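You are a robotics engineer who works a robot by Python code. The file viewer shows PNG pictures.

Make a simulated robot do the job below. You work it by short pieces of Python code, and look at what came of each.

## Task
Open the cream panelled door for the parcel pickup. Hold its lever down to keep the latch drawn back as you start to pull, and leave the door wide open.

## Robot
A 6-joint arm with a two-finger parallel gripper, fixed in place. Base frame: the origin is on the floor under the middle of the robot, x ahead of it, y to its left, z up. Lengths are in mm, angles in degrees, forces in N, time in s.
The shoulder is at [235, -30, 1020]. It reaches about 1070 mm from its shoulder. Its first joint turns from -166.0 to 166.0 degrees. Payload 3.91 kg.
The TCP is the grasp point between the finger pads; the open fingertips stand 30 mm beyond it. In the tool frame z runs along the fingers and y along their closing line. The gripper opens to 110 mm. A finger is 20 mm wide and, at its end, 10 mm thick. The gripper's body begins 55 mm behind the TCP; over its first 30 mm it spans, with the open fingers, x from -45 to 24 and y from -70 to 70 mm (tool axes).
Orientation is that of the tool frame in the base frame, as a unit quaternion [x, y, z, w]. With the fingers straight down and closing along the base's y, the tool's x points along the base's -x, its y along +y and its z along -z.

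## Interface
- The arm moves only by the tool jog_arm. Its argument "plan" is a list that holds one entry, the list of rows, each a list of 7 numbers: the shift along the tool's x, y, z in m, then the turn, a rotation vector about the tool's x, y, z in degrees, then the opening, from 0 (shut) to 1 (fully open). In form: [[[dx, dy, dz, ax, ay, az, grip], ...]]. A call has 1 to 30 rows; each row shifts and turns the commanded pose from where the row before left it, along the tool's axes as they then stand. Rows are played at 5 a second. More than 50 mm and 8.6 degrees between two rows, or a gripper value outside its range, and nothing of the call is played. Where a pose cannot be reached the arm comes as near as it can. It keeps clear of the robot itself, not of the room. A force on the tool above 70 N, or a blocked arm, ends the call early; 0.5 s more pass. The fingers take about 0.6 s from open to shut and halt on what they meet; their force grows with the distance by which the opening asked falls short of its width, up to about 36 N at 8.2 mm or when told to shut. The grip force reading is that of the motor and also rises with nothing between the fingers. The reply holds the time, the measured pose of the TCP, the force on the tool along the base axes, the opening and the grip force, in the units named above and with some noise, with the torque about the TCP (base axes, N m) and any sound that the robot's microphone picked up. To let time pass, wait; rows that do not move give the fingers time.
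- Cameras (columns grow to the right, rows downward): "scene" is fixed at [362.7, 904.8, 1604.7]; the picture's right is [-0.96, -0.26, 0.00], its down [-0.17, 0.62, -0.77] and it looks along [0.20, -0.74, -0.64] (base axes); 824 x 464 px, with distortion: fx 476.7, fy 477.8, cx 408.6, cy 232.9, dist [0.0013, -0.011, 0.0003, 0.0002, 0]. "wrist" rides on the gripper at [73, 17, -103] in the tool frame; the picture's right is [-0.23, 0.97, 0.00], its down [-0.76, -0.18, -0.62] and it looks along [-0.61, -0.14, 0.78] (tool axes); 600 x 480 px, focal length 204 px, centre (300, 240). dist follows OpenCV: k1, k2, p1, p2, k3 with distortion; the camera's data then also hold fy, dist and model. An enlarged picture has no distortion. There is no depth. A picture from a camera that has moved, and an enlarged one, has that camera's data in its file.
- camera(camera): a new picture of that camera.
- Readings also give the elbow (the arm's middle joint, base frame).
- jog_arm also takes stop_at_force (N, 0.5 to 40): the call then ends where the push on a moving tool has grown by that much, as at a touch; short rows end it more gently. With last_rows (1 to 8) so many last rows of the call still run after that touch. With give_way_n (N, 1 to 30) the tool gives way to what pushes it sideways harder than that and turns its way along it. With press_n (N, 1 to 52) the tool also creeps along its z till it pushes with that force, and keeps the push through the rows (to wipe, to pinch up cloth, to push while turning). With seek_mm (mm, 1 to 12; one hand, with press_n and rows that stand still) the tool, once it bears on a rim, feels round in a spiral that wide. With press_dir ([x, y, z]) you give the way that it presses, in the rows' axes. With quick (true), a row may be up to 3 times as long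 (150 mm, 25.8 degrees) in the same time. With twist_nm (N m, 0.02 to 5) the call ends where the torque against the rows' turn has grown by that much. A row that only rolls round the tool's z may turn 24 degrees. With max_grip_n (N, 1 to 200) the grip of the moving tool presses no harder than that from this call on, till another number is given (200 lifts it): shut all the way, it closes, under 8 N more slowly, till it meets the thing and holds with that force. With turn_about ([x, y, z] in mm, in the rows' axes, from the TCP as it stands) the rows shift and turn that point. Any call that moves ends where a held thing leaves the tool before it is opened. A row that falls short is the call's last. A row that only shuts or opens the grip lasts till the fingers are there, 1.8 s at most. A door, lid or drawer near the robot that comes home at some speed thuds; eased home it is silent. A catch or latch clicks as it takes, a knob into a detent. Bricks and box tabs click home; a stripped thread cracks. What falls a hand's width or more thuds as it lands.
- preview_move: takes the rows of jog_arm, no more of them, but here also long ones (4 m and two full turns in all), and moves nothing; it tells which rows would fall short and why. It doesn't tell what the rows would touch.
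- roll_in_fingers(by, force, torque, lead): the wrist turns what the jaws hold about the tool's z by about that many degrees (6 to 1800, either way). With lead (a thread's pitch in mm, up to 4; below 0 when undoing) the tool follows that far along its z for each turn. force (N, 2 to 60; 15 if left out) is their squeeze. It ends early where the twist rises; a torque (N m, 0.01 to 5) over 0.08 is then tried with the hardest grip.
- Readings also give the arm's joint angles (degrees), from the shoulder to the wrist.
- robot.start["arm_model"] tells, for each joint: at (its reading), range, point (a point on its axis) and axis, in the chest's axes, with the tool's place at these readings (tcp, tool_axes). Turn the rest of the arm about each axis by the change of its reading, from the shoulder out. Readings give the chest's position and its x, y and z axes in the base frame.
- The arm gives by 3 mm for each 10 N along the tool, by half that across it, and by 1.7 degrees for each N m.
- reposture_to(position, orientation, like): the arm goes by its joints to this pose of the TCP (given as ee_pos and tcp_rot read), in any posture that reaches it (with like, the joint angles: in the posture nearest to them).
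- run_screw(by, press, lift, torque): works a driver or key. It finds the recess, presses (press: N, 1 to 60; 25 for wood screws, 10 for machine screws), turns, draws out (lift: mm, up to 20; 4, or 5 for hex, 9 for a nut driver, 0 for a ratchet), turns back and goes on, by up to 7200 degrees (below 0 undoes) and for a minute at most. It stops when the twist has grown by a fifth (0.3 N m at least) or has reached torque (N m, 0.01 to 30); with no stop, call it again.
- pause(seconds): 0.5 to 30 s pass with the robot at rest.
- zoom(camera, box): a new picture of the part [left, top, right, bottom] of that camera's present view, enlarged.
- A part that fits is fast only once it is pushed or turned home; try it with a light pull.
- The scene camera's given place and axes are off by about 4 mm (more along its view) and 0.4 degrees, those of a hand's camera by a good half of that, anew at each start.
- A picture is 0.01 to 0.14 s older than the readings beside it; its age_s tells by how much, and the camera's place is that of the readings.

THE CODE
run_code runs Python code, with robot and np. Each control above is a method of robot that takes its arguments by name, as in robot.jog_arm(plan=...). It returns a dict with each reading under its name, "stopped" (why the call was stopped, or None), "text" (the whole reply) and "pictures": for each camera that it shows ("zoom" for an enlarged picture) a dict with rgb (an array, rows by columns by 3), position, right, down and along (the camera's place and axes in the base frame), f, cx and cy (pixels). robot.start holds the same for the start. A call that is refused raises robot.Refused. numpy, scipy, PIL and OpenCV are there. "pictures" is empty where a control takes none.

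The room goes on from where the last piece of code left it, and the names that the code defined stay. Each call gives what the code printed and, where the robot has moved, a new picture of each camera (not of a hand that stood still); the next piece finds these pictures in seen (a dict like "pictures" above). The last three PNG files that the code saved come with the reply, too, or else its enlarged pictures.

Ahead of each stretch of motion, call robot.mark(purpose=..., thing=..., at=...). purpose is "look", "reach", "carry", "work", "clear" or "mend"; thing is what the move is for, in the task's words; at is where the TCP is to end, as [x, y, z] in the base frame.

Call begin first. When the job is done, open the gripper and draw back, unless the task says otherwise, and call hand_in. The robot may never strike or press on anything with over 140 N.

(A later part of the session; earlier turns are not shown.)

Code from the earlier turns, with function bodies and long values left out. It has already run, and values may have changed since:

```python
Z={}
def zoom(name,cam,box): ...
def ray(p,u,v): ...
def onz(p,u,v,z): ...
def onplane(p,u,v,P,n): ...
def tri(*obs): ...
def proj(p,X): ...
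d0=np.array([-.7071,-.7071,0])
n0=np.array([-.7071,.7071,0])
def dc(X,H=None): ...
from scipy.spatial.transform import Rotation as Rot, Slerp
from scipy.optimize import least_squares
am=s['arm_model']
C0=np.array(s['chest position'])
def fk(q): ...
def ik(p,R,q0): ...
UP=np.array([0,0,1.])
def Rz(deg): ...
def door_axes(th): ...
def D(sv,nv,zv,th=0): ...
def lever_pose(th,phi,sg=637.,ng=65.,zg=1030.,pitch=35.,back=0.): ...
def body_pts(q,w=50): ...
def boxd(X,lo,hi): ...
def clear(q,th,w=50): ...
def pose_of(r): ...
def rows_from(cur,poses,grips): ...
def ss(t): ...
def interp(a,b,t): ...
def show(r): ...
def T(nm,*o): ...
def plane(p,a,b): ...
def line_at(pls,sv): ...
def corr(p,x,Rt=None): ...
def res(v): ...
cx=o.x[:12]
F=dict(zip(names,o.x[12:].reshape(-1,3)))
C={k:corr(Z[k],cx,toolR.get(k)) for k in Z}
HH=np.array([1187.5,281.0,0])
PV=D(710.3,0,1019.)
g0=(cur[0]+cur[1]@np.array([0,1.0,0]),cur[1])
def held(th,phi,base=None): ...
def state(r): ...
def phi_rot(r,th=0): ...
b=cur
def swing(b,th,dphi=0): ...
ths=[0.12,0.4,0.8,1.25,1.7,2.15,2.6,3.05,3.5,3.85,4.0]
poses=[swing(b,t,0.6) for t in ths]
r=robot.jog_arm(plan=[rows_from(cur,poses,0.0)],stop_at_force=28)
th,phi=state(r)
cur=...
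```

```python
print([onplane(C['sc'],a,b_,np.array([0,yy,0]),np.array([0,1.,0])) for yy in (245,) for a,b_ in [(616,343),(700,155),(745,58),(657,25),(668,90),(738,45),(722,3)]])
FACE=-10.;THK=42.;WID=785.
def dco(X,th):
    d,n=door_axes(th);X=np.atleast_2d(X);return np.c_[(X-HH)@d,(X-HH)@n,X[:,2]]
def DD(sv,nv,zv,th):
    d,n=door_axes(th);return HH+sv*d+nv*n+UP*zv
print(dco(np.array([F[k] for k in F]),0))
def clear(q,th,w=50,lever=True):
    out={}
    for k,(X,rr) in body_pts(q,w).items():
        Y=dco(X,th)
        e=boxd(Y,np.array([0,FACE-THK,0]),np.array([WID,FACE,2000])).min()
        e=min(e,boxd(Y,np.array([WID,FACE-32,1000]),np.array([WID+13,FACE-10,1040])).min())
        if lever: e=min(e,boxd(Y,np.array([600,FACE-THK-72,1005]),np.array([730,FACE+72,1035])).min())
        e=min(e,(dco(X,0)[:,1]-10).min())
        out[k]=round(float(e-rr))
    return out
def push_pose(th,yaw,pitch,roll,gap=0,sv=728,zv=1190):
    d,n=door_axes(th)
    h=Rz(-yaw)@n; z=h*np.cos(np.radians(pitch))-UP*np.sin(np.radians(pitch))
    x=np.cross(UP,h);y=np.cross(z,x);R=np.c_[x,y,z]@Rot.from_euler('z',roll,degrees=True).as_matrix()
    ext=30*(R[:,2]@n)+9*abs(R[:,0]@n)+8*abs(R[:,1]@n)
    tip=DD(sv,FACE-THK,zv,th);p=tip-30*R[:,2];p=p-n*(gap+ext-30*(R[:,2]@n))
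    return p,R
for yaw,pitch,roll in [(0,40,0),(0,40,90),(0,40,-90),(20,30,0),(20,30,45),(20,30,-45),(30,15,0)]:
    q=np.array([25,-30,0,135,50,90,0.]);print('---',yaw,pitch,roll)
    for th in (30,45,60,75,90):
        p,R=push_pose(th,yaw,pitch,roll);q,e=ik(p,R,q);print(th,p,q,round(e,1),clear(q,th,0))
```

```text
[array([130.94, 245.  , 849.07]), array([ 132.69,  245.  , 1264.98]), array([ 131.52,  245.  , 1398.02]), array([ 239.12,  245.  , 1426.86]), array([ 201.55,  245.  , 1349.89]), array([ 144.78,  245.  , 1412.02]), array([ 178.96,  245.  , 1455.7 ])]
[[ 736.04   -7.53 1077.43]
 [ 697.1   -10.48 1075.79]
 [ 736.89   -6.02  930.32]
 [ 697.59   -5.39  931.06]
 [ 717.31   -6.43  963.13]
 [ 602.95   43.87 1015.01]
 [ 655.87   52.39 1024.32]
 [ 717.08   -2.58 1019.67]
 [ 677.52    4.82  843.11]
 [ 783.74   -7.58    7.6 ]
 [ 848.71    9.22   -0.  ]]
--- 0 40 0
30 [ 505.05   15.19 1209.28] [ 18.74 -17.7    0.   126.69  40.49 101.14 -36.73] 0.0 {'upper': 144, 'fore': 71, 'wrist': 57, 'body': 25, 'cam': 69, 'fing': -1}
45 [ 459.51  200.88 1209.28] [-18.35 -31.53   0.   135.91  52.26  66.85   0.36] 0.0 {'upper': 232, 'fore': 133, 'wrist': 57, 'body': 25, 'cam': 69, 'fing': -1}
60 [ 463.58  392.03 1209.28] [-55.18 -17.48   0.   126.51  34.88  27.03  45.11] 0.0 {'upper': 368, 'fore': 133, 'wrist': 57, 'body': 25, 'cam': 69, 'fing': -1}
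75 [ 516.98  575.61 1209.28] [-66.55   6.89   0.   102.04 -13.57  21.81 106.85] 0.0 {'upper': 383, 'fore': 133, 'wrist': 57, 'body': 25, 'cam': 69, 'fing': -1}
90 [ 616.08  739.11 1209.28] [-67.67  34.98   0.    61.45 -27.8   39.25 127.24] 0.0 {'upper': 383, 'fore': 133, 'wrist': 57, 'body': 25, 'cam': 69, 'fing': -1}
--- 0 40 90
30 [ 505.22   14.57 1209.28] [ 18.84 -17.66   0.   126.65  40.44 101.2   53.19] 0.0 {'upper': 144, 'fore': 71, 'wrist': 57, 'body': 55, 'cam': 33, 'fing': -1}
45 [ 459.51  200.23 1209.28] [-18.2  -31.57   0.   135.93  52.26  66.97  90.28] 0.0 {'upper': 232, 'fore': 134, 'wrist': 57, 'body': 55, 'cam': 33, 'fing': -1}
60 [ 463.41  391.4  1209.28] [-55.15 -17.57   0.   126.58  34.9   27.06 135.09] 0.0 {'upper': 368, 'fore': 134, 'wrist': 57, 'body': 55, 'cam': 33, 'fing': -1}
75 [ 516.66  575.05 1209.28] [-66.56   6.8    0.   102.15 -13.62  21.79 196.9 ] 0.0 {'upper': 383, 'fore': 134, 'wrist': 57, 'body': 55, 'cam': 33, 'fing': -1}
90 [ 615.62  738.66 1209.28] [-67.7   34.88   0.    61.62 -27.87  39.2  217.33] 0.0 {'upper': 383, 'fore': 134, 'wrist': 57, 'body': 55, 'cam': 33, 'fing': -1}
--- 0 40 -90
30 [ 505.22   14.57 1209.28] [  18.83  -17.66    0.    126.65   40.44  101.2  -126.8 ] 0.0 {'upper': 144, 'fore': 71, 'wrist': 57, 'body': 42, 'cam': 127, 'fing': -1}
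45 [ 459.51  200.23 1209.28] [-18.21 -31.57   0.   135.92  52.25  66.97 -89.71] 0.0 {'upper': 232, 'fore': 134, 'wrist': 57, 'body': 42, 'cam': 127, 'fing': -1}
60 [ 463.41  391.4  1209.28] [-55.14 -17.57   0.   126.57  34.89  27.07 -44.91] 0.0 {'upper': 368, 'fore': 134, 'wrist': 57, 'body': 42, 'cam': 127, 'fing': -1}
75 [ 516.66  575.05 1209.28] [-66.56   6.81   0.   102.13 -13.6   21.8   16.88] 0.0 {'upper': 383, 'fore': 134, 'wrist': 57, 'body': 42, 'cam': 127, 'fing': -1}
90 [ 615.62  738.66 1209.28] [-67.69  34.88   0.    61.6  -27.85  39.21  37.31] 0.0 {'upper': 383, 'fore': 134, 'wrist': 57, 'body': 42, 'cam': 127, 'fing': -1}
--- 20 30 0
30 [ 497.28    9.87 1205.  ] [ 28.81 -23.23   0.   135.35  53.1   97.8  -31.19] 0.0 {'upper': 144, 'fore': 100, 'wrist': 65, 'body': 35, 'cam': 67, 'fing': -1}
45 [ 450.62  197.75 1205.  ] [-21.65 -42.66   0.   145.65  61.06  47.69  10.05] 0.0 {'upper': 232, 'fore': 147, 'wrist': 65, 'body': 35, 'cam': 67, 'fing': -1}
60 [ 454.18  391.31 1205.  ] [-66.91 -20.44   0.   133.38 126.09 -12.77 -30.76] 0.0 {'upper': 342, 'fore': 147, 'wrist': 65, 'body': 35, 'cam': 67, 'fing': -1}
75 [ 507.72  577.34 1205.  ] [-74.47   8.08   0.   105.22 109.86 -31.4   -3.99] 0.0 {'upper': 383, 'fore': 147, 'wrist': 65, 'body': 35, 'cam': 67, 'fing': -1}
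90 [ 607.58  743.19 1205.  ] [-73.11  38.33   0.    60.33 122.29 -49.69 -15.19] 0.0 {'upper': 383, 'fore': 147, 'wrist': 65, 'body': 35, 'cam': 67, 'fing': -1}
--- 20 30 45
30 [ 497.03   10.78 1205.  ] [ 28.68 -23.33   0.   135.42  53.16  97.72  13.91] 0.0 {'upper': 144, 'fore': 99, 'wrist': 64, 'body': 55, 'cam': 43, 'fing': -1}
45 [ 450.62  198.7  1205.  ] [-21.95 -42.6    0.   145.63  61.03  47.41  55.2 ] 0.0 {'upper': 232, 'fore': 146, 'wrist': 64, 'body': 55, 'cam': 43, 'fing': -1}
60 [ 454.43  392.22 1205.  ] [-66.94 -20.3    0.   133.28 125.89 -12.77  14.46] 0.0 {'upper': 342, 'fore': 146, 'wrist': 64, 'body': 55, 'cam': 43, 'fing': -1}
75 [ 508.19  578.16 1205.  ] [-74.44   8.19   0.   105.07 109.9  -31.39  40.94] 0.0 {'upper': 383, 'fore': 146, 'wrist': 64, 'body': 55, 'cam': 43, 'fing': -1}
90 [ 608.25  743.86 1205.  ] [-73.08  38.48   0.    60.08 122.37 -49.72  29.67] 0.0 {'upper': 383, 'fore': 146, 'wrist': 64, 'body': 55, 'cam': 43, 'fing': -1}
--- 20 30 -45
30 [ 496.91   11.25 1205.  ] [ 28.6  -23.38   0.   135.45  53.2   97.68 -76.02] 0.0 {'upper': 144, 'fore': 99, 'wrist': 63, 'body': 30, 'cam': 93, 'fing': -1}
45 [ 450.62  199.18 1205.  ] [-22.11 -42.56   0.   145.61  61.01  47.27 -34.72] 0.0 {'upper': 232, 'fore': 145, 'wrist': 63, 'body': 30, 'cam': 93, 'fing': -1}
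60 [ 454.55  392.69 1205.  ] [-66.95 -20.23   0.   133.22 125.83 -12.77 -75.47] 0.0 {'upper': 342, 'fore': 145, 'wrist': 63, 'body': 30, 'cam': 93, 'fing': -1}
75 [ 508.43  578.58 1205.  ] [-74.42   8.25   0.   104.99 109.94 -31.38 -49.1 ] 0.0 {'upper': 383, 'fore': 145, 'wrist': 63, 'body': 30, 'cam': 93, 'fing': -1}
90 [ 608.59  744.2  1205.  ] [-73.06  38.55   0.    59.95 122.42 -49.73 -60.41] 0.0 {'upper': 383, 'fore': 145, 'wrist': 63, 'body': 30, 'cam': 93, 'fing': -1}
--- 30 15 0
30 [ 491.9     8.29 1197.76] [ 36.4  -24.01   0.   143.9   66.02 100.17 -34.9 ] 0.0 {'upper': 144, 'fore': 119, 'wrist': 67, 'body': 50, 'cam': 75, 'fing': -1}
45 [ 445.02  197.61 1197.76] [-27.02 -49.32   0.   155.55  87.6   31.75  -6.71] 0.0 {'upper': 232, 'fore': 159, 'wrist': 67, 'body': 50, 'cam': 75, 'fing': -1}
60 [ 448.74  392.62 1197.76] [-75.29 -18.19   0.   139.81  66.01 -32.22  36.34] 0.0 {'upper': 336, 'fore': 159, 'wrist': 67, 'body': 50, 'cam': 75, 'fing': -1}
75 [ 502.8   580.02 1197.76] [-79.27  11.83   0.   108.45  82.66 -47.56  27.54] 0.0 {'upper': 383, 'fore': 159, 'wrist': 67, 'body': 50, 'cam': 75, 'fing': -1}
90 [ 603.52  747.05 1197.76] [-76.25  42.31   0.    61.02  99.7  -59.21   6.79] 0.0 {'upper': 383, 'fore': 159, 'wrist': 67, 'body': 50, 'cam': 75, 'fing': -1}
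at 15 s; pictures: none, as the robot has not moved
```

```python
gm=(np.array([704.8,-131.7,1022.9]),Rot.from_quat([-0.366,0.809,-0.431,0.161]).as_matrix())
N=24;poses=[];q=np.array(r['joint angles'])
for i in range(N):
    t=(i+1)/N;th=4+26*ss(t);k=ss((t-0.2)/0.7)
    a=swing(b,th,0.6-40.0*k);c=held(th,39.6*(1-k),gm)
    poses.append(interp(a,c,k))
    q,e=ik(*poses[-1],q)
    if i%3==2: print(round(th,1),round(39.6*(1-k),1),poses[-1][0],q,clear(q,th,16,lever=False))
rows=rows_from(cur,poses,0.0)
pv=robot.preview_move(plan=[rows]);print(pv['text'])
if 'every row is in reach' in pv['text']:
    r=robot.jog_arm(plan=[rows]);show(r);th,phi=state(r);print(phi_rot(r,th));print(r['text'])
    if r['stopped'] is None: cur=poses[-1]
```

```text
5.1 39.6 [656.52 -97.92 968.9 ] [-16.86  16.36   0.   137.18 -77.24  68.85  11.13] {'upper': 259, 'fore': 177, 'wrist': 94, 'body': 65, 'cam': 125, 'fing': 25}
8.1 39.0 [638.16 -69.83 969.58] [-21.47  16.19   0.   137.08 -70.8   71.83  12.36] {'upper': 231, 'fore': 177, 'wrist': 94, 'body': 65, 'cam': 125, 'fing': 25}
12.2 33.4 [618.04 -26.54 976.39] [-27.74  14.53   0.   136.27 -62.39  74.02  17.13] {'upper': 194, 'fore': 177, 'wrist': 94, 'body': 65, 'cam': 124, 'fing': 24}
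17.0 24.0 [599.89  24.77 988.68] [-34.64  12.3    0.   134.54 -54.49  75.96  25.54] {'upper': 150, 'fore': 152, 'wrist': 94, 'body': 65, 'cam': 124, 'fing': 24}
21.8 13.5 [ 584.65   76.23 1003.33] [-41.32  10.77   0.   132.02 -48.72  78.23  36.18] {'upper': 109, 'fore': 109, 'wrist': 94, 'body': 64, 'cam': 123, 'fing': 24}
25.9 4.7 [ 572.87  121.01 1016.11] [-46.91  10.64   0.   129.02 -45.11  80.83  46.23] {'upper': 79, 'fore': 73, 'wrist': 93, 'body': 64, 'cam': 123, 'fing': 24}
28.9 0.1 [ 565.51  152.79 1022.69] [-50.39  11.8    0.   126.05 -42.65  83.3   52.13] {'upper': 61, 'fore': 50, 'wrist': 93, 'body': 63, 'cam': 123, 'fing': 24}
30.0 0.0 [ 563.12  164.94 1022.9 ] [-51.37  12.89   0.   124.47 -41.24  84.56  53.  ] {'upper': 53, 'fore': 40, 'wrist': 93, 'body': 63, 'cam': 123, 'fing': 24}
rows 24 max step 18.960198481081008 4.006052258966809
every row is in reach
{'stopped': None, 'clock': 19.7, 'ee_pos': [565.6, 163.3, 1024.0], 'tcp_rot': [-0.145, 0.877, -0.456, 0.046], 'contact_force': [13.9, 2.0, -0.1], 'moment': [0.07, -0.2, -0.17], 'gripper_width': 15.7, 'gripper_force': 36.0, 'joint angles': [-51.1, 12.5, 0.0, 124.8, -41.5, 84.1, 52.9]}
door 29.65 lever -1.6 resid [-2.31 -0.44 -0.14] F(d,n,z) [-13.93  -1.75  -0.1 ] Ftool [-13.85  -1.79   1.44] lever torque -0.13
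[-0.45 -0.16 -0.31]
clock: 19.7
ee_pos: [565.6, 163.3, 1024.0]
tcp_rot: [-0.145, 0.877, -0.456, 0.046]
contact_force: [13.9, 2.0, -0.1]
moment: [0.07, -0.2, -0.17]
gripper_width: 15.7
gripper_force: 36.0
joint angles: [-51.1, 12.5, 0.0, 124.8, -41.5, 84.1, 52.9]
elbow: [319.6, 73.6, 1432.7]
joints allow a turn about the tool's z of: [120.0, -220.0]
chest position: [235.0, -0.8, 1019.3]
chest axes: [[1.0, -0.0001, -0.0006], [0.0001, 1.0, -0.0001], [0.0006, 0.0001, 1.0]]
at 20 s; pictures: scene, wrist
```

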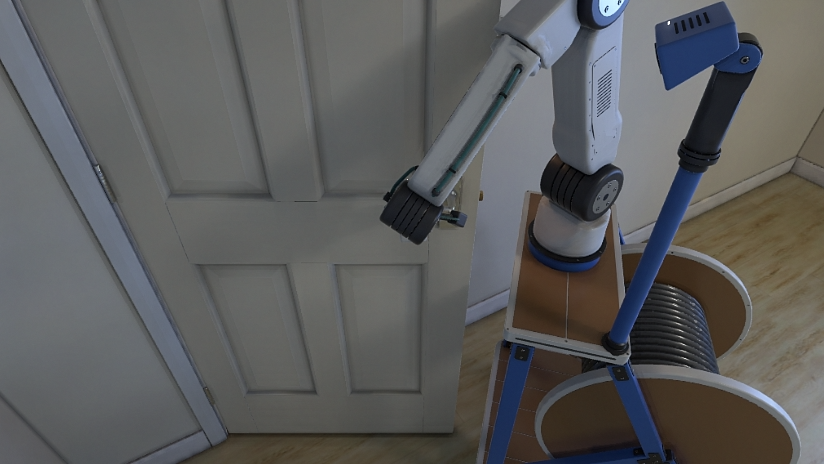

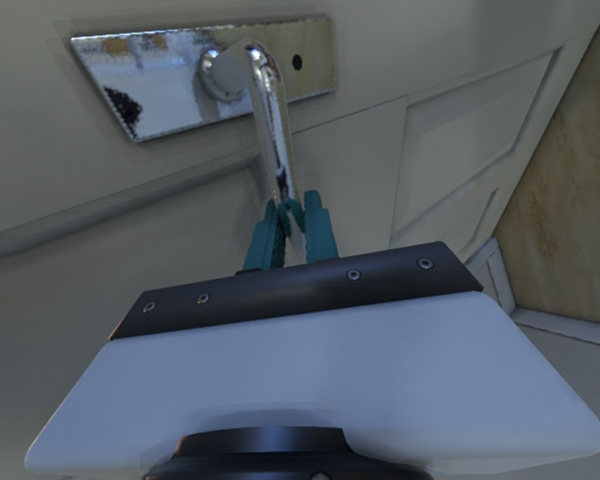

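```python
zoom('e1','scene',[400,384,540,464]);zoom('e2','scene',[420,150,560,230]);zoom('e3','scene',[460,0,740,160])
HH=np.array([1191.0,277.5,0]);FACE=-5.5;WID=785.
Cs=corr(seen['scene'],cx)
for a,b_ in[(453,432),(228,433)]:
    X=onz(Cs,a,b_,8);print(X,dco(X,29.8))
d,n=door_axes(29.8)
for a,b_ in[(500,0),(479,196),(483,196),(466,310)]:
    X=onplane(Cs,a,b_,HH+FACE*n,n);print(X,dco(X,29.8))
```

```text
e1 (460, 824, 3) 2742.5 58.7 -866.9
e2 (460, 824, 3) 2745.3 -57.0 476.3
e3 (460, 824, 3) 1362.9 -137.6 667.8
[435.11  60.97   8.  ] [[786.21 -10.77   8.  ]]
[1186.37  275.08    8.  ] [[ 5.1  -1.12  8.  ]]
[ 446.22   69.45 1398.62] [[ 773.26   -5.5  1398.62]]
[ 442.35   68.4  1014.98] [[ 777.27   -5.5  1014.98]]
[ 434.18   66.18 1015.04] [[ 785.74   -5.5  1015.04]]
[440.67  67.94 652.09] [[779.02  -5.5  652.09]]
at 20 s; pictures: e1.png, e2.png, e3.png
```

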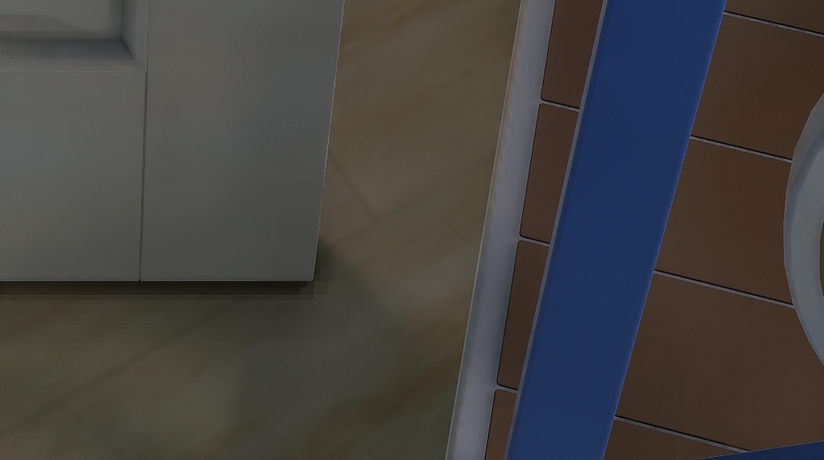

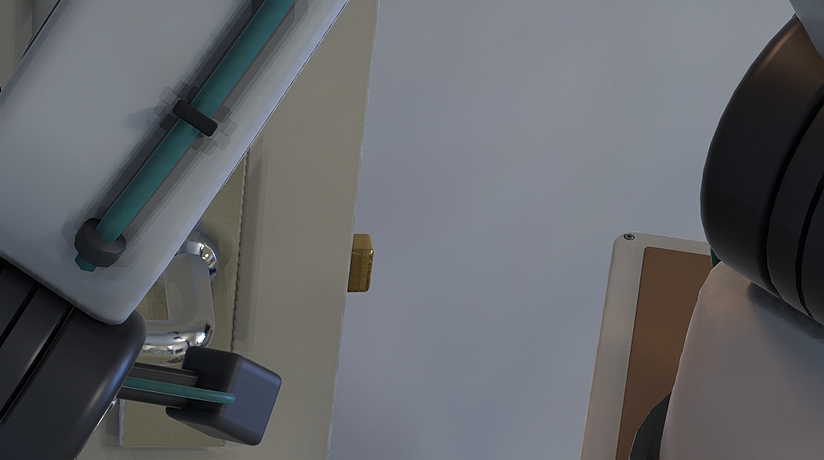

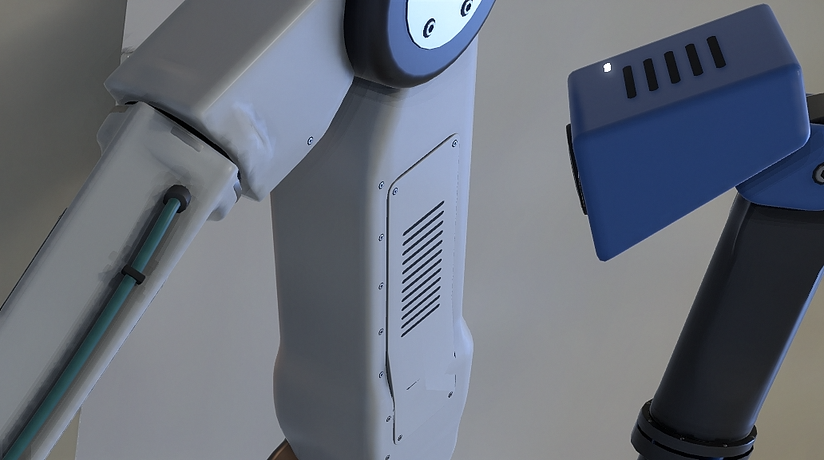

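```python
from scipy.interpolate import BSpline
import time
TH=29.8
AX=[np.array(a)/max(np.linalg.norm(a),1e-9) for a in am['axis']];PT=[np.array(p) for p in am['point']]
def rod(a,t):
    K=np.array([[0,-a[2],a[1]],[a[2],0,-a[0]],[-a[1],a[0],0]]);return np.eye(3)+np.sin(t)*K+(1-np.cos(t))*K@K
def fk(q):
    R=np.eye(3);t=np.zeros(3);pts=[]
    for i in range(7):
        pts.append(R@PT[i]+t+C0)
        if i==2: continue
        Ri=rod(AX[i],np.radians(q[i]-am['at'][i]));t=t+R@(PT[i]-Ri@PT[i]);R=R@Ri
    return R@np.array(am['tcp'])+t+C0, R@TA, pts
TA=Rot.from_matrix(np.array(am['tool_axes']).T).as_matrix()
tt=np.linspace(0,1,14)[:,None]
GB=np.array([[a,b_,c] for a in(-26,26) for b_ in np.linspace(-70,70,5) for c in(-55,-110)]+[[-45,b_,c] for b_ in(-25,25) for c in(-55,-110)])
def body_pts(q,w=50):
    P,R,pts=fk(q);L={}
    L['upper']=(pts[1]+tt*(pts[3]-pts[1]),62);L['fore']=(np.r_[pts[3]+tt*(pts[4]-pts[3]),pts[4]+tt*(pts[5]-pts[4])],50)
    L['wrist']=(pts[5]+tt*(P-100*R[:,2]-pts[5]),52)
    L['body']=(P+GB@R.T,0);L['cam']=(P+np.array([[75,17,-105]])@R.T,24)
    f=np.array([[a,sg*b_,c] for a in(-10,10) for sg in(-1,1) for b_ in(w/2,w/2+10) for c in(30,0,-30,-50)])
    L['fing']=(P+f@R.T,0);return L
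def segd(X,a,b_):
    v=b_-a;t=np.clip((X-a)@v/(v@v),0,1);return np.linalg.norm(X-a-t[:,None]*v,axis=1)
def allclear(q,th,w,lever=True):
    L=body_pts(q,w);_,_,pts=fk(q);dd=[];sf=[];hd=[]
    for k,(X,rr) in L.items():
        Y=dco(X,th)
        e=boxd(Y,np.array([0,FACE-THK,0]),np.array([WID,FACE,2000])).min()
        e=min(e,boxd(Y,np.array([WID,FACE-32,1000]),np.array([WID+13,FACE-10,1040])).min())
        if lever: e=min(e,boxd(Y,np.array([600,FACE-THK-72,1005]),np.array([730,FACE+72,1035])).min())
        dd.append(min(e,(dco(X,0)[:,1]-25).min())-rr)
        hd.append(min(boxd(X,np.array([110,205,1340]),np.array([245,285,1460])).min(),segd(X,np.array([131,245,850.]),np.array([131,245,1400.])).min()-30)-rr)
        if k in('body','cam','fing','wrist'): sf.append(min(segd(X,pts[1],pts[3]).min()-62,segd(X,pts[0],pts[1]).min()-85)-rr)
    return np.array(dd),np.array(sf),np.array(hd)
def push_at(th,gap=0):
    k=(th-TH)/(90-TH);return push_pose(th,15-35*k,35,20-20*k,gap=gap,sv=722,zv=1180)
q=np.array([25,-30,0,135,50,90,0.])
for th in np.arange(TH,93,7.5):
    p,R=push_at(th);q,e=ik(p,R,q);a,b2,c=allclear(q,th,0);print(round(th),p,q,a.round(),b2.min().round(),c.min().round())
Pm,Rm=pose_of(r)
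qa,_=ik(Pm-48*Rm[:,2],Rm,r['joint angles']);qa0,_=ik(Pm-20*Rm[:,2],Rm,qa)
qb,_=ik(*push_at(TH,gap=22),[25,-30,0,135,50,90,0.]);qb0,_=ik(*push_at(TH,gap=50),qb)
print(qa,qb)
idx=[0,1,3,4,5,6];NC=5
kn=np.r_[[0]*3,np.linspace(0,1,NC+2-2),[1]*3]
us=np.linspace(0,1,33);BM=BSpline.design_matrix(us,kn,3).toarray()
def Qof(v,BM=BM):
    cp=np.zeros((NC+2,7));cp[0]=qa;cp[-1]=qb;cp[1:-1][:,idx]=v.reshape(NC,6);return BM@cp
wj=np.array([1,1.2,0,1,.5,.5,.35])
def cost(v):
    Q=Qof(v);e=[];PP=[]
    for u_,q in zip(us,Q):
        a,b2,c=allclear(q,TH,40 if u_<.4 else 20)
        m=np.minimum(48,np.array([48,48,48,40,40,18])+np.array([0,0,0,1,1,1])*250*min(u_,1-u_))
        e+=list(np.maximum(0,m-a)*1.0)+list(np.maximum(0,45-b2))+list(np.maximum(0,40-c))
        e+=[max(0,q[3]-143)*5,max(0,abs(q[5])-101)*5];PP.append(fk(q)[0])
    e+=list((np.diff(Q,axis=0)*wj).ravel()*1.0)+list((np.diff(Q,2,axis=0)*wj).ravel()*4)+list(np.diff(PP,axis=0).ravel()*.15)+list(np.diff(PP,2,axis=0).ravel()*.8)
    return np.array(e)
qm=np.array([-27,-52,0,138,0,95,15.])
v0=np.array([qa+(qm-qa)*.25+[-8,0,0,0,0,0,0],qa+(qm-qa)*.7+[-22,0,0,0,0,0,0],qm,qb+(qm-qb)*.7+[12,0,0,0,0,0,0],qb+(qm-qb)*.2+[8,0,0,0,0,0,0]])[:,idx].ravel()
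t0=time.time();op=least_squares(cost,v0,max_nfev=25);print(time.time()-t0,op.cost)
for u_,q in list(zip(us,Qof(op.x)))[::2]:
    a,b2,c=allclear(q,TH,40 if u_<.4 else 20);P,R,_=fk(q);print(round(u_,2),P.round(),R[:,2],q.round(),a.round(),b2.min().round(),c.min().round())
```

```text
30 [ 508.73   10.7  1197.21] [ 24.68 -20.5    0.   132.41  48.36  96.07 -12.18] [144.  90.  58.  33.  54.  -1.] 186.0 127.0
37 [ 481.55  102.25 1197.21] [  8.25 -30.09   0.   138.65  55.15  83.65  -0.73] [175. 131.  60.  33.  60.  -1.] 176.0 154.0
45 [ 466.6   196.59 1197.21] [-15.74 -33.11   0.   140.31  58.95  62.59  12.53] [232. 148.  60.  33.  66.  -1.] 196.0 146.0
52 [ 464.15  292.08 1197.21] [-37.76 -27.58   0.   137.16  58.71  40.86  23.15] [295. 148.  60.  33.  72.  -1.] 235.0 126.0
60 [ 474.27  387.08 1197.21] [-51.21 -17.11   0.   129.84  56.02  26.09  31.  ] [362. 147.  59.  33.  78.  -1.] 264.0 90.0
67 [ 496.51  479.19 1197.21] [-58.03  -5.41   0.   119.37  48.54  18.06  40.82] [371. 146.  59.  32.  84.  -1.] 296.0 66.0
75 [ 530.08  566.68 1197.21] [-61.09   6.27   0.   106.42  33.8   15.24  56.26] [371. 145.  58.  30.  91.  -1.] 316.0 55.0
82 [ 574.71  649.09 1197.21] [-62.05  18.12   0.    90.83  17.62  16.96  72.11] [371. 142.  57.  28.  98.  -1.] 318.0 47.0
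90 [ 629.68  725.02 1197.21] [-61.73  30.93   0.    71.52   7.14  22.75  81.56] [371. 138.  56.  26. 104.  -1.] 318.0 43.0
[-54.8   12.77   0.   119.56 -38.85  89.64  51.67] [ 27.73 -18.35   0.   130.8   46.92  97.8  -14.49]
27.08102798461914 983.9034915680327
0.0 [ 555.  201. 1052.] [ 0.21 -0.79 -0.58] [-55.  13.   0. 120. -39.  90.  52.] [ 61.  58.  79.  86. 113.  13.] 244.0 77.0
0.06 [ 501.  200. 1089.] [ 0.15 -0.67 -0.73] [-57.   2.   0. 122. -29.  89.  55.] [113.  66. 115.  97. 153.  38.] 238.0 69.0
0.12 [ 449.  193. 1125.] [ 0.09 -0.52 -0.85] [-59.  -8.   0. 124. -20.  89.  57.] [144.  73. 119.  85. 175.  71.] 209.0 62.0
0.19 [ 405.  177. 1157.] [ 0.03 -0.37 -0.93] [-60. -18.   0. 126. -12.  90.  59.] [144.  75.  99.  66. 170.  74.] 179.0 59.0
0.25 [ 371.  153. 1186.] [-0.01 -0.23 -0.97] [-59. -27.   0. 128.  -6.  92.  57.] [144.  72.  74.  47. 162.  73.] 157.0 52.0
0.31 [ 350.  122. 1209.] [-0.02 -0.12 -0.99] [-56. -36.   0. 129.  -3.  94.  52.] [144.  61.  55.  52. 154.  77.] 144.0 47.0
0.38 [ 339.   88. 1226.] [-0.01 -0.05 -1.  ] [-50. -42.   0. 129.  -1.  96.  44.] [144.  48.  46.  48. 151.  82.] 136.0 77.0
0.44 [ 334.   55. 1237.] [ 0.01 -0.02 -1.  ] [-42. -47.   0. 129.  -1.  98.  34.] [144.  53.  50.  58. 154.  91.] 134.0 98.0
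0.5 [ 336.   23. 1244.] [ 0.03 -0.03 -1.  ] [-32. -50.   0. 129.  -2. 100.  22.] [144.  62.  57.  61. 159.  94.] 134.0 125.0
0.56 [ 343.   -8. 1246.] [ 0.03 -0.07 -1.  ] [-20. -51.   0. 129.  -4. 101.  10.] [144.  62.  58.  62. 159.  96.] 136.0 152.0
0.62 [ 351.  -37. 1246.] [-0.  -0.1 -1. ] [ -7. -49.   0. 129.  -6. 101.  -1.] [144.  53.  51.  57. 153.  94.] 136.0 180.0
0.69 [ 361.  -62. 1241.] [-0.07 -0.09 -0.99] [  5. -46.   0. 128.  -5. 101. -11.] [144.  50.  48.  57. 144.  96.] 138.0 173.0
0.75 [ 376.  -78. 1233.] [-0.12 -0.   -0.99] [ 16. -41.   0. 128.  -2. 100. -17.] [144.  63.  61.  46. 135.  99.] 141.0 136.0
0.81 [ 400.  -79. 1222.] [-0.14  0.16 -0.98] [ 23. -36.   0. 128.   6. 100. -20.] [144.  85.  73.  47. 123.  90.] 150.0 107.0
0.88 [ 434.  -67. 1210.] [-0.12  0.38 -0.92] [ 27. -30.   0. 128.  17.  99. -21.] [144.  96.  78.  52. 108.  64.] 160.0 96.0
0.94 [ 474.  -43. 1202.] [-0.07  0.61 -0.79] [ 28. -24.   0. 128.  31.  98. -18.] [144. 100.  82.  48.  90.  37.] 181.0 108.0
1.0 [ 514.  -11. 1197.] [-0.    0.82 -0.57] [ 28. -18.   0. 131.  47.  98. -14.] [144.  80.  78.  55.  75.  16.] 187.0 129.0
at 20 s; pictures: none, as the robot has not moved
```

```python
tgt=fk(qa)[:2]
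N=5;poses=[interp(cur,tgt,ss((i+1)/N)) for i in range(N)]
rows=[[0,0,0,0,0,0,0.40]]+rows_from(cur,poses,0.40)
robot.mark(purpose='clear',thing='door lever',at=[float(x) for x in tgt[0]])
r=robot.jog_arm(plan=[rows]);show(r);cur=tgt
print(pose_of(r)[0]-cur[0],np.degrees(Rot.from_matrix(cur[1].T@pose_of(r)[1]).as_rotvec()))
zoom('e1b','scene',[400,384,540,464]);
```

```text
rows 5 max step 13.885880063587177 0.104636669738786
{'stopped': None, 'clock': 22.3, 'ee_pos': [554.8, 200.5, 1054.3], 'tcp_rot': [-0.145, 0.877, -0.456, 0.042], 'contact_force': [-0.4, 0.6, 0.7], 'moment': [-0.02, -0.02, 0.0], 'gripper_width': 43.7, 'gripper_force': 0.0, 'joint angles': [-54.8, 12.3, 0.0, 119.8, -38.6, 89.8, 51.2]}
[-0.58 -0.54  2.46] [-0.07  0.4  -0.21]
e1b (460, 824, 3) 2742.5 58.7 -866.9
at 22 s; pictures: scene, wrist, e1b.png
```

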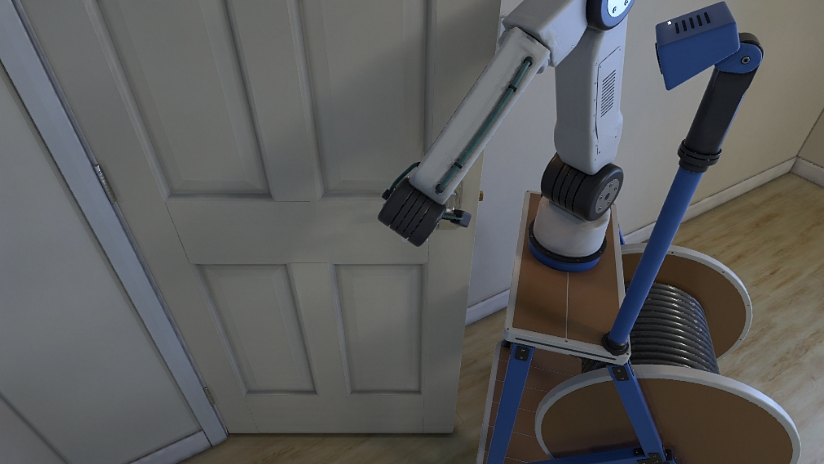

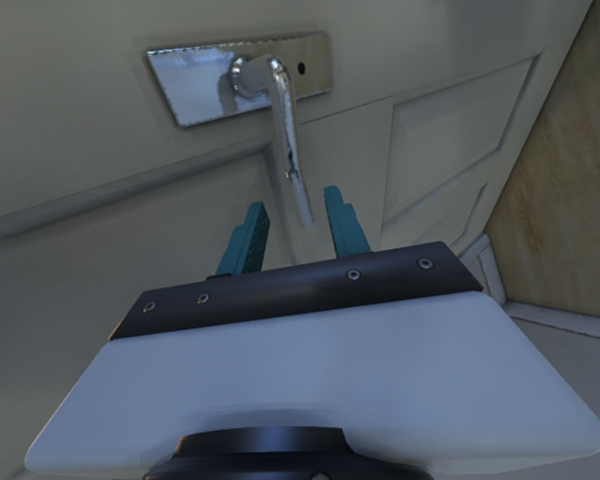

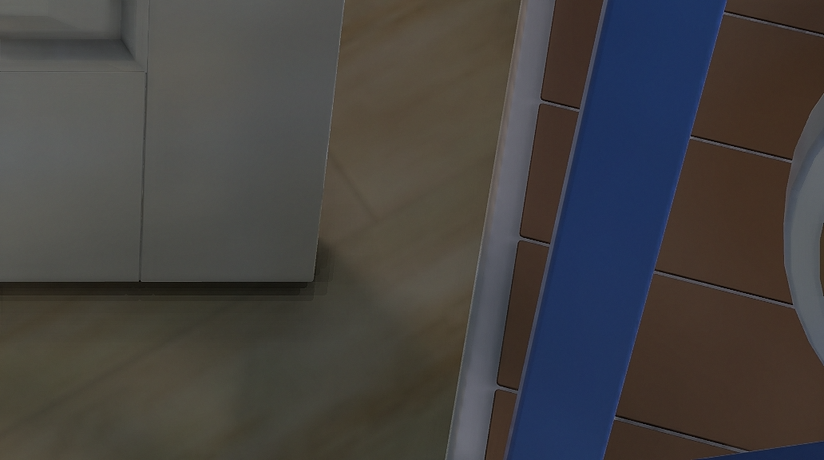

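```python
def trap(t,a=0.2,b_=None):
    b_=a if b_ is None else b_
    g=np.linspace(0,1,2001);v=np.minimum(ss(g/a),ss((1-g)/b_));c=np.r_[0,np.cumsum((v[1:]+v[:-1])/2)];return np.interp(t,g,c/c[-1])
N=28;uu=trap(np.arange(1,N+1)/N,.18,.25)
Q=Qof(op.x,BSpline.design_matrix(np.clip(uu,0,1),kn,3).toarray())
poses=[fk(q)[:2] for q in Q];gr=[0.40*(1-ss((u_-.15)/.4)) for u_ in uu]
rows=rows_from(cur,poses,gr)
pv=robot.preview_move(plan=[rows]);print(pv['text'])
if 'every row is in reach' in pv['text']:
    robot.mark(purpose='reach',thing='rear face of the cream panelled door',at=[float(x) for x in push_at(TH)[0]])
    r=robot.jog_arm(plan=[rows]);show(r);print(r['text'])
    if r['stopped'] is None: cur=poses[-1]
    print(pose_of(r)[0]-cur[0],np.degrees(Rot.from_matrix(cur[1].T@pose_of(r)[1]).as_rotvec()))
    zoom('e1c','scene',[400,384,540,464]);
```

```text
rows 28 max step 44.479016022585455 10.35006155115662
every row is in reach
Traceback (most recent call last):
  File "code23", line 11, in <module>
    r=robot.jog_arm(plan=[rows]);show(r);print(r['text'])
Refused: row 5 steps farther than a row can; nothing moved
at 22 s; pictures: scene, wrist
```

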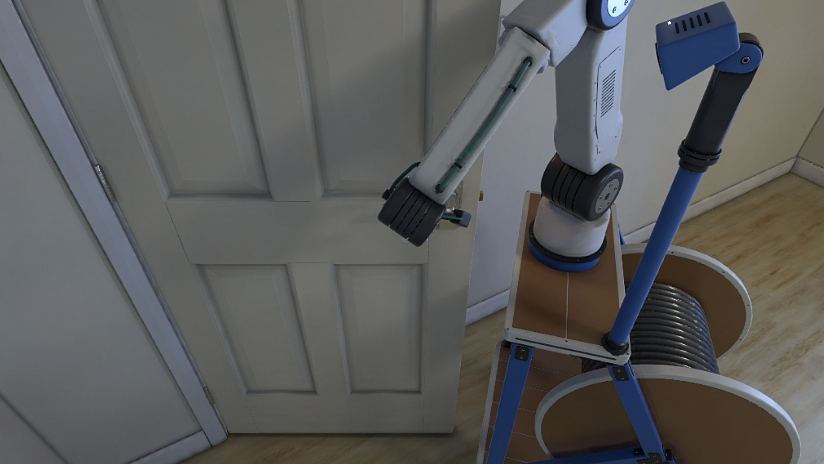

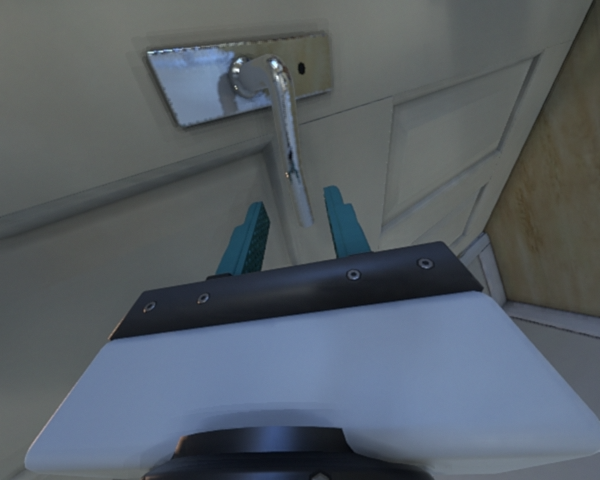

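```python
ug=np.linspace(0,1,401);Qg=Qof(op.x,BSpline.design_matrix(ug,kn,3).toarray());Pg=[fk(q)[:2] for q in Qg]
dl=[np.sqrt((np.linalg.norm(b_[0]-a[0])/60)**2+(np.degrees(Rot.from_matrix(a[1].T@b_[1]).magnitude())/8.6)**2+((qb_[0]-qa_[0])/12)**2) for a,b_,qa_,qb_ in zip(Pg,Pg[1:],Qg,Qg[1:])]
Lg=np.r_[0,np.cumsum(dl)];N=30
uu=np.interp(trap(np.arange(1,N+1)/N,.14,.2)*Lg[-1],Lg,ug)
Q=Qof(op.x,BSpline.design_matrix(np.clip(uu,0,1),kn,3).toarray())
poses=[fk(q)[:2] for q in Q];gr=[0.40*(1-ss((u_-.15)/.4)) for u_ in uu]
rows=rows_from(cur,poses,gr);print(np.abs(np.diff(Q,axis=0)).max(0))
if np.linalg.norm(np.array(rows)[:,3:6],axis=1).max()<8.55:
    robot.mark(purpose='reach',thing='rear face of the cream panelled door',at=[float(x) for x in push_at(TH)[0]])
    r=robot.jog_arm(plan=[rows]);show(r);print(r['text'])
    if r['stopped'] is None: cur=poses[-1]
    print(pose_of(r)[0]-cur[0],np.degrees(Rot.from_matrix(cur[1].T@pose_of(r)[1]).as_rotvec()))
    zoom('e1c','scene',[400,384,540,464]);
```

```text
rows 30 max step 37.262583988848014 7.313240519013496
[ 9.6   6.87  0.    1.16  6.34  2.27 10.39]
{'stopped': None, 'clock': 28.6, 'ee_pos': [515.4, -12.6, 1197.9], 'tcp_rot': [0.152, 0.873, 0.456, -0.086], 'contact_force': [-0.1, 0.0, 0.4], 'moment': [-0.01, -0.01, -0.02], 'gripper_width': 0.2, 'gripper_force': 28.0, 'joint angles': [28.2, -17.9, 0.0, 130.5, 46.7, 98.6, -14.8]}
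clock: 28.6
ee_pos: [515.4, -12.6, 1197.9]
tcp_rot: [0.152, 0.873, 0.456, -0.086]
contact_force: [-0.1, 0.0, 0.4]
moment: [-0.01, -0.01, -0.02]
gripper_width: 0.2
gripper_force: 28.0
joint angles: [28.2, -17.9, 0.0, 130.5, 46.7, 98.6, -14.8]
elbow: [151.2, 15.6, 1439.7]
joints allow a turn about the tool's z of: [180.0, -150.0]
chest position: [234.6, -0.9, 1019.4]
chest axes: [[1.0, 0.0, -0.0002], [0.0, 1.0, 0.0001], [0.0002, -0.0001, 1.0]]
[ 0.9  -2.07  0.69] [-0.09  0.56  0.21]
e1c (460, 824, 3) 2742.5 58.7 -866.9
at 29 s; pictures: scene, wrist, e1c.png
```

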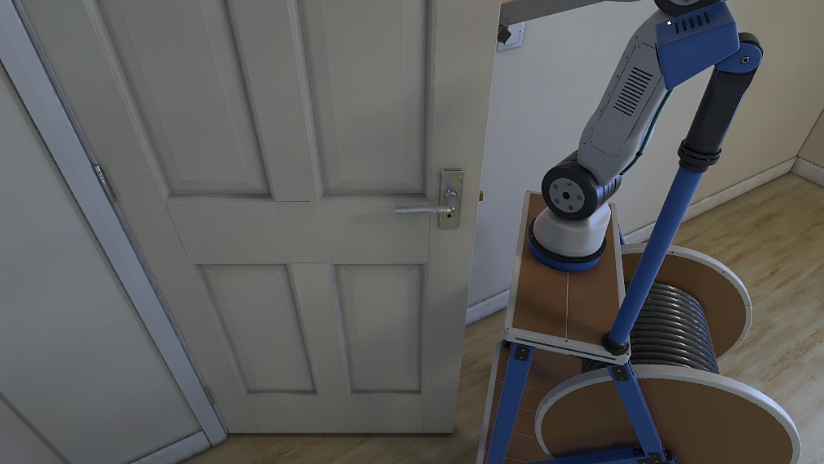

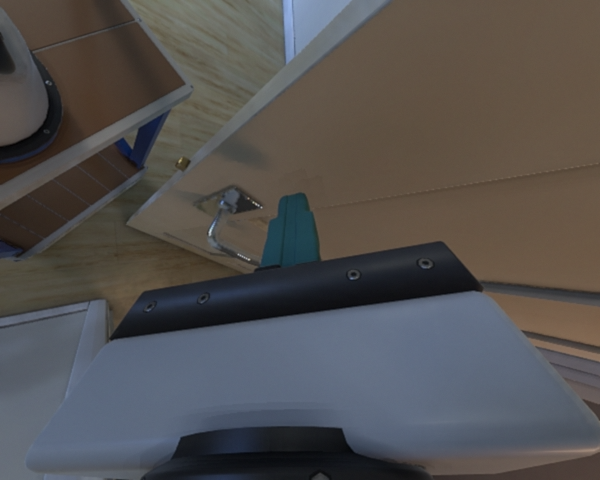

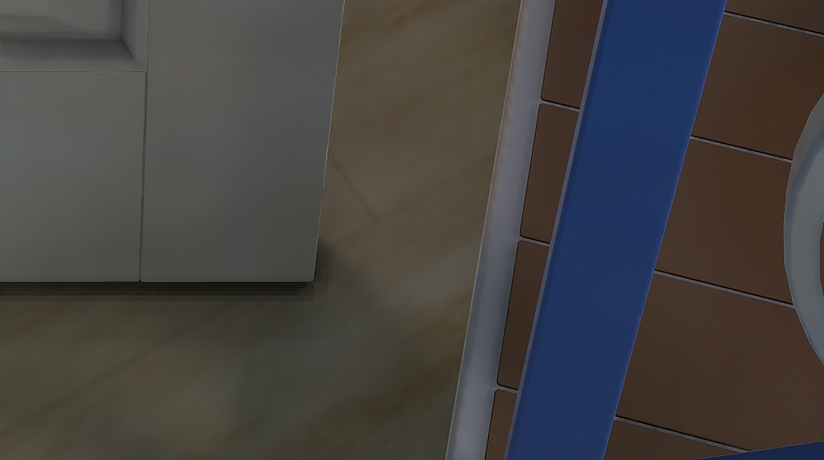

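```python
P3,R3=pose_of(r)
zoom('r1','wrist',[100,70,300,270]);zoom('r2','wrist',[220,0,420,160])
Cw=corr(seen['wrist'],cx,R3)
d,n=door_axes(TH)
for uv in[(127,223),(395,0),(300,77)]:
    X=onplane(Cw,*uv,HH+779*d,d);print(uv,X,dco(X,TH))
print('stand top corner',onz(Cw,192,92,850),'low corner',[onz(Cw,145,172,z_) for z_ in(0,100,200)])
print(dco(P3+R3@np.array([0,0,30]),TH))
```

```text
r1 (480, 600, 3) 489.1 540.0 408.0
r2 (480, 600, 3) 611.4 240.0 720.0
(127, 223) [ 439.9    70.91 -369.94] [[ 778.99   -2.43 -369.94]]
(395, 0) [ 455.25   14.41 1272.65] [[ 778.99  -60.97 1272.65]]
(300, 77) [ 454.26   18.05 1231.98] [[ 778.99  -57.21 1231.98]]
stand top corner [347.1  231.87 850.  ] low corner [array([319.99, 282.35,   0.  ]), array([330.53, 254.77, 100.  ]), array([341.06, 227.18, 200.  ])]
[[ 721.89  -78.93 1180.81]]
at 29 s; pictures: r1.png, r2.png
```

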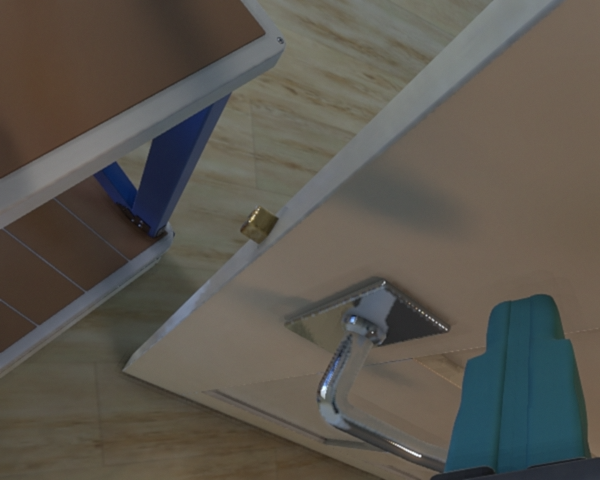

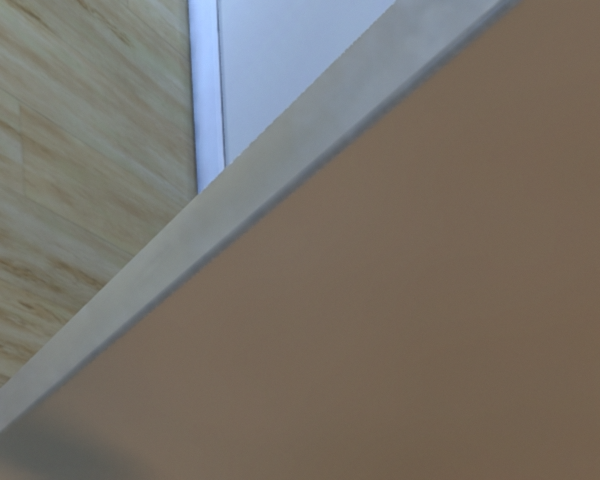

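```python
Cr=corr(Z['r2'],cx,R3)
for uv in[(395,0),(198,196),(0,387)]:
    X=onplane(Cr,*uv,HH+FACE*n,n);print('front',dco(X,TH))
for se in(776,780,784):
  print(se,[dco(onplane(Cr,*uv,HH+se*d,d),TH)[0] for uv in[(524,0),(250,228),(0,432)]])
q=np.array(r['joint angles'])
N=30;ths=TH+(88-TH)*trap(np.arange(1,N+1)/N,.25,.40)
print(np.diff(np.r_[TH,ths]))
pp=[push_at(t) for t in ths];rows=rows_from(cur,pp,0.0)
print(robot.preview_move(plan=[rows])['text'])
```

```text
front [[ 776.7    -5.5  1241.95]]
front [[ 776.72   -5.5  1192.14]]
front [[ 778.02   -5.5  1085.9 ]]
776 [array([ 775.99,  -49.04, 1269.43]), array([ 775.99,  -47.42, 1226.84]), array([ 775.99,  -40.28, 1119.92])]
780 [array([ 779.99,  -64.67, 1273.56]), array([ 779.99,  -63.3 , 1237.73]), array([ 779.99,  -57.3 , 1147.77])]
784 [array([ 783.98,  -80.3 , 1277.69]), array([ 783.98,  -79.19, 1248.62]), array([ 783.98,  -74.31, 1175.61])]
[0.05 0.31 0.75 1.29 1.86 2.36 2.73 2.87 2.87 2.87 2.87 2.87 2.87 2.87
 2.87 2.87 2.87 2.87 2.85 2.75 2.55 2.28 1.96 1.62 1.26 0.91 0.59 0.33
 0.13 0.02]
rows 30 max step 36.63084210752298 1.0204545925636357
every row is in reach
at 29 s; pictures: scene, wrist
```

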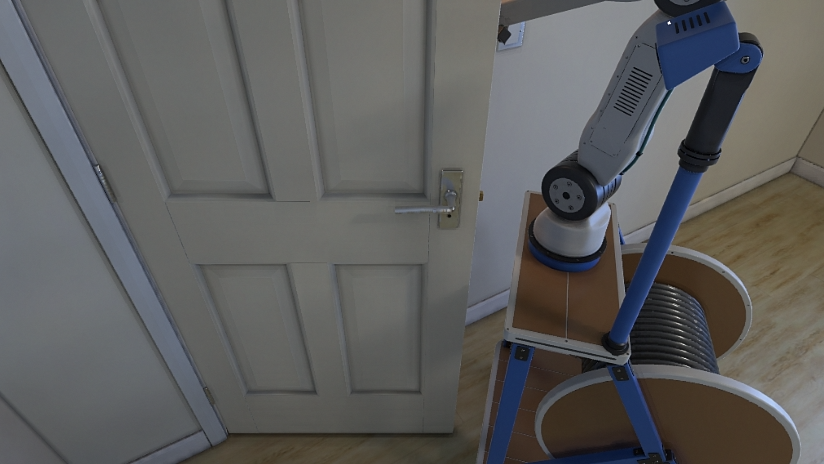

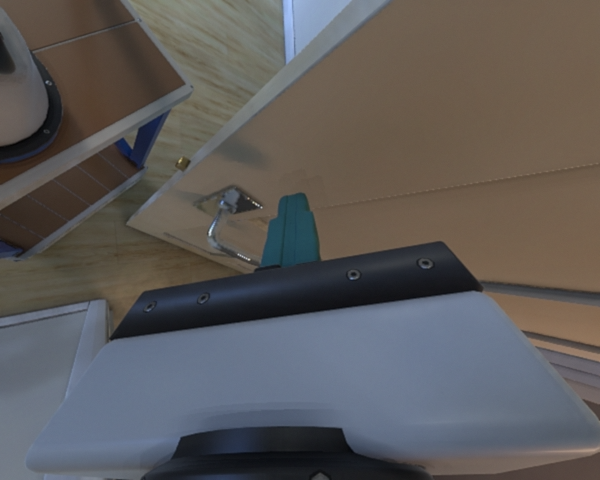

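```python
tgt=push_at(TH,gap=-1)
N=5;poses=[interp(cur,tgt,ss((i+1)/N)) for i in range(N)]
r=robot.jog_arm(plan=[rows_from(cur,poses,0.0)]);show(r)
if r['stopped'] is None and np.linalg.norm(r['contact_force'])<12:
    cur=tgt
    pp=[push_at(t,gap=-1) for t in ths]
    robot.mark(purpose='work',thing='cream panelled door',at=[float(x) for x in pp[-1][0]])
    r=robot.jog_arm(plan=[rows_from(cur,pp,0.0)]);show(r);print(r['text'])
    if r['stopped'] is None: cur=pp[-1]
```

```text
rows 5 max step 6.807934710968752 1.3637424140323828e-12
{'stopped': None, 'clock': 29.9, 'ee_pos': [508.6, 8.6, 1198.8], 'tcp_rot': [0.151, 0.873, 0.456, -0.085], 'contact_force': [-0.6, 0.6, 0.3], 'moment': [-0.01, 0.0, -0.03], 'gripper_width': 0.2, 'gripper_force': 28.2, 'joint angles': [25.1, -20.2, 0.0, 132.2, 48.2, 96.9, -12.5]}
rows 30 max step 36.62650631748407 1.0204545925636357
{'stopped': None, 'clock': 36.3, 'ee_pos': [614.6, 706.7, 1202.3], 'tcp_rot': [0.192, 0.866, 0.453, 0.09], 'contact_force': [0.4, 0.7, -0.2], 'moment': [-0.03, 0.01, 0.01], 'gripper_width': 0.2, 'gripper_force': 28.0, 'joint angles': [-61.8, 27.2, 0.0, 76.8, 10.4, 21.3, 78.9]}
clock: 36.3
ee_pos: [614.6, 706.7, 1202.3]
tcp_rot: [0.192, 0.866, 0.453, 0.09]
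contact_force: [0.4, 0.7, -0.2]
moment: [-0.03, 0.01, 0.01]
gripper_width: 0.2
gripper_force: 28.0
joint angles: [-61.8, 27.2, 0.0, 76.8, 10.4, 21.3, 78.9]
elbow: [343.9, 175.2, 1386.6]
joints allow a turn about the tool's z of: [90.0, -250.0]
chest position: [234.5, -0.8, 1019.4]
chest axes: [[1.0, 0.0, -0.0001], [0.0, 1.0, -0.0001], [0.0001, 0.0001, 1.0]]
at 36 s; pictures: scene, wrist
```

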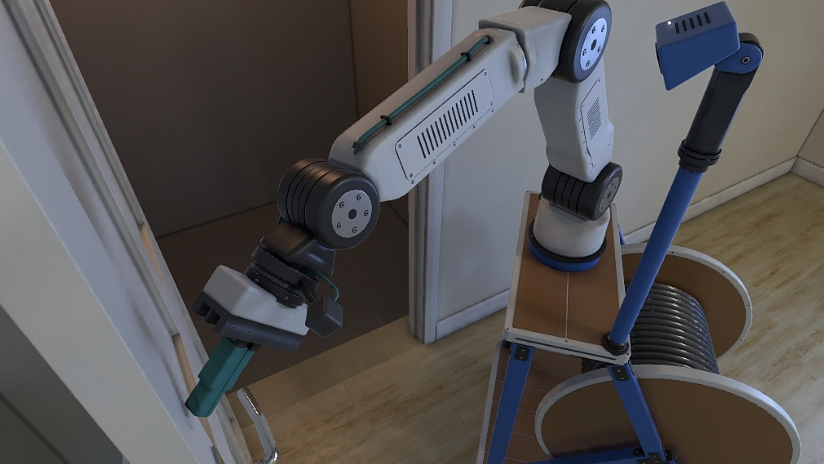

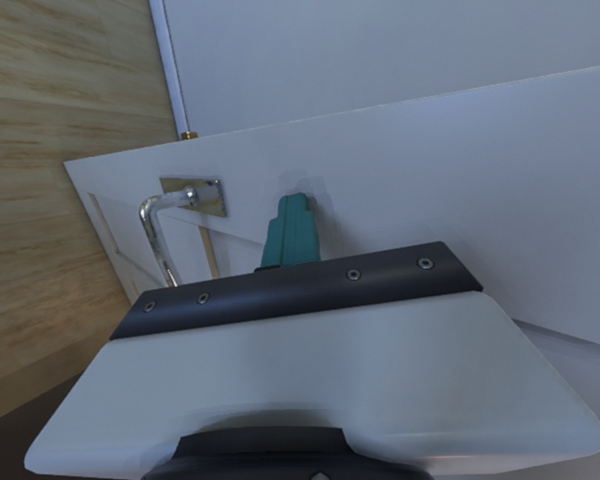

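```python
def door_angle(r,uv):
    P,R=pose_of(r);X=onz(corr(seen['wrist'],cx,R),*uv,8);v=X-HH
    rad=np.hypot(*v[:2]);a=np.degrees(np.arctan2(v@n0,v@d0))+np.degrees(np.arcsin(49/rad));return X,rad,a
print(door_angle(r,(63,162)))
Cs=corr(seen['scene'],cx)
def ang_from_edge(uv):
    o_,dv=ray(Cs,*uv)
    f=lambda t:(lambda E:(E-o_)[0]*dv[1]-(E-o_)[1]*dv[0])(DD(777,-49,0,t[0]))
    return least_squares(f,[88.]).x
print([ang_from_edge(uv) for uv in[(0,143),(200,463)]])
pe,Re=push_at(88,gap=-1);d,n=door_axes(88)
tgt=(pe-230*n+40*UP,Re)
N=11;poses=[interp(cur,tgt,ss((i+1)/N)) for i in range(N)];gr=[ss(((i+1)/N-.25)/.6) for i in range(N)]
q=np.array(r['joint angles'])
for (p,R),g in zip(poses,gr):
    q,e=ik(p,R,q);a,b2,c=allclear(q,88,g*110);print(p.round(),q.round(),a.round(),c.min().round())
```

```text
(array([581.69, 774.39,   8.  ]), np.float64(786.2331288655333), np.float64(87.77030903229769))
[array([88.08]), array([87.91])]
[ 613.  704. 1198.] [-62.  27.   0.  77.   9.  21.  80.] [371. 144.  60.  31. 107.   3.] 39.0
[ 603.  694. 1201.] [-62.  25.   0.  80.   8.  20.  81.] [371. 158.  75.  46. 121.  18.] 38.0
[ 588.  677. 1205.] [-63.  22.   0.  84.   8.  19.  82.] [371. 180.  97.  68. 143.  39.] 37.0
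[ 569.  658. 1209.] [-64.  18.   0.  89.   6.  18.  84.] [371. 207. 124.  95. 170.  64.] 42.0
[ 549.  636. 1214.] [-64.  14.   0.  94.   4.  17.  86.] [371. 238. 154. 125. 201.  89.] 42.0
[ 527.  613. 1220.] [-65.  10.   0.  98.   1.  16.  89.] [371. 269. 186. 156. 232. 114.] 38.0
[ 507.  591. 1225.] [-67.   7.   0. 102.  -2.  16.  93.] [371. 299. 216. 187. 262. 137.] 34.0
[ 488.  571. 1230.] [-68.   3.   0. 106.  -5.  16.  97.] [371. 326. 243. 214. 289. 159.] 30.0
[ 473.  555. 1234.] [-69.   0.   0. 108.  -8.  17. 100.] [371. 348. 265. 236. 311. 178.] 27.0
[ 463.  544. 1236.] [-69.  -2.   0. 110. -10.  17. 102.] [371. 363. 280. 250. 326. 192.] 24.0
[ 459.  540. 1237.] [-69.  -2.   0. 111. -10.  17. 103.] [371. 368. 285. 256. 331. 198.] 23.0
at 36 s; pictures: none, as the robot has not moved
```

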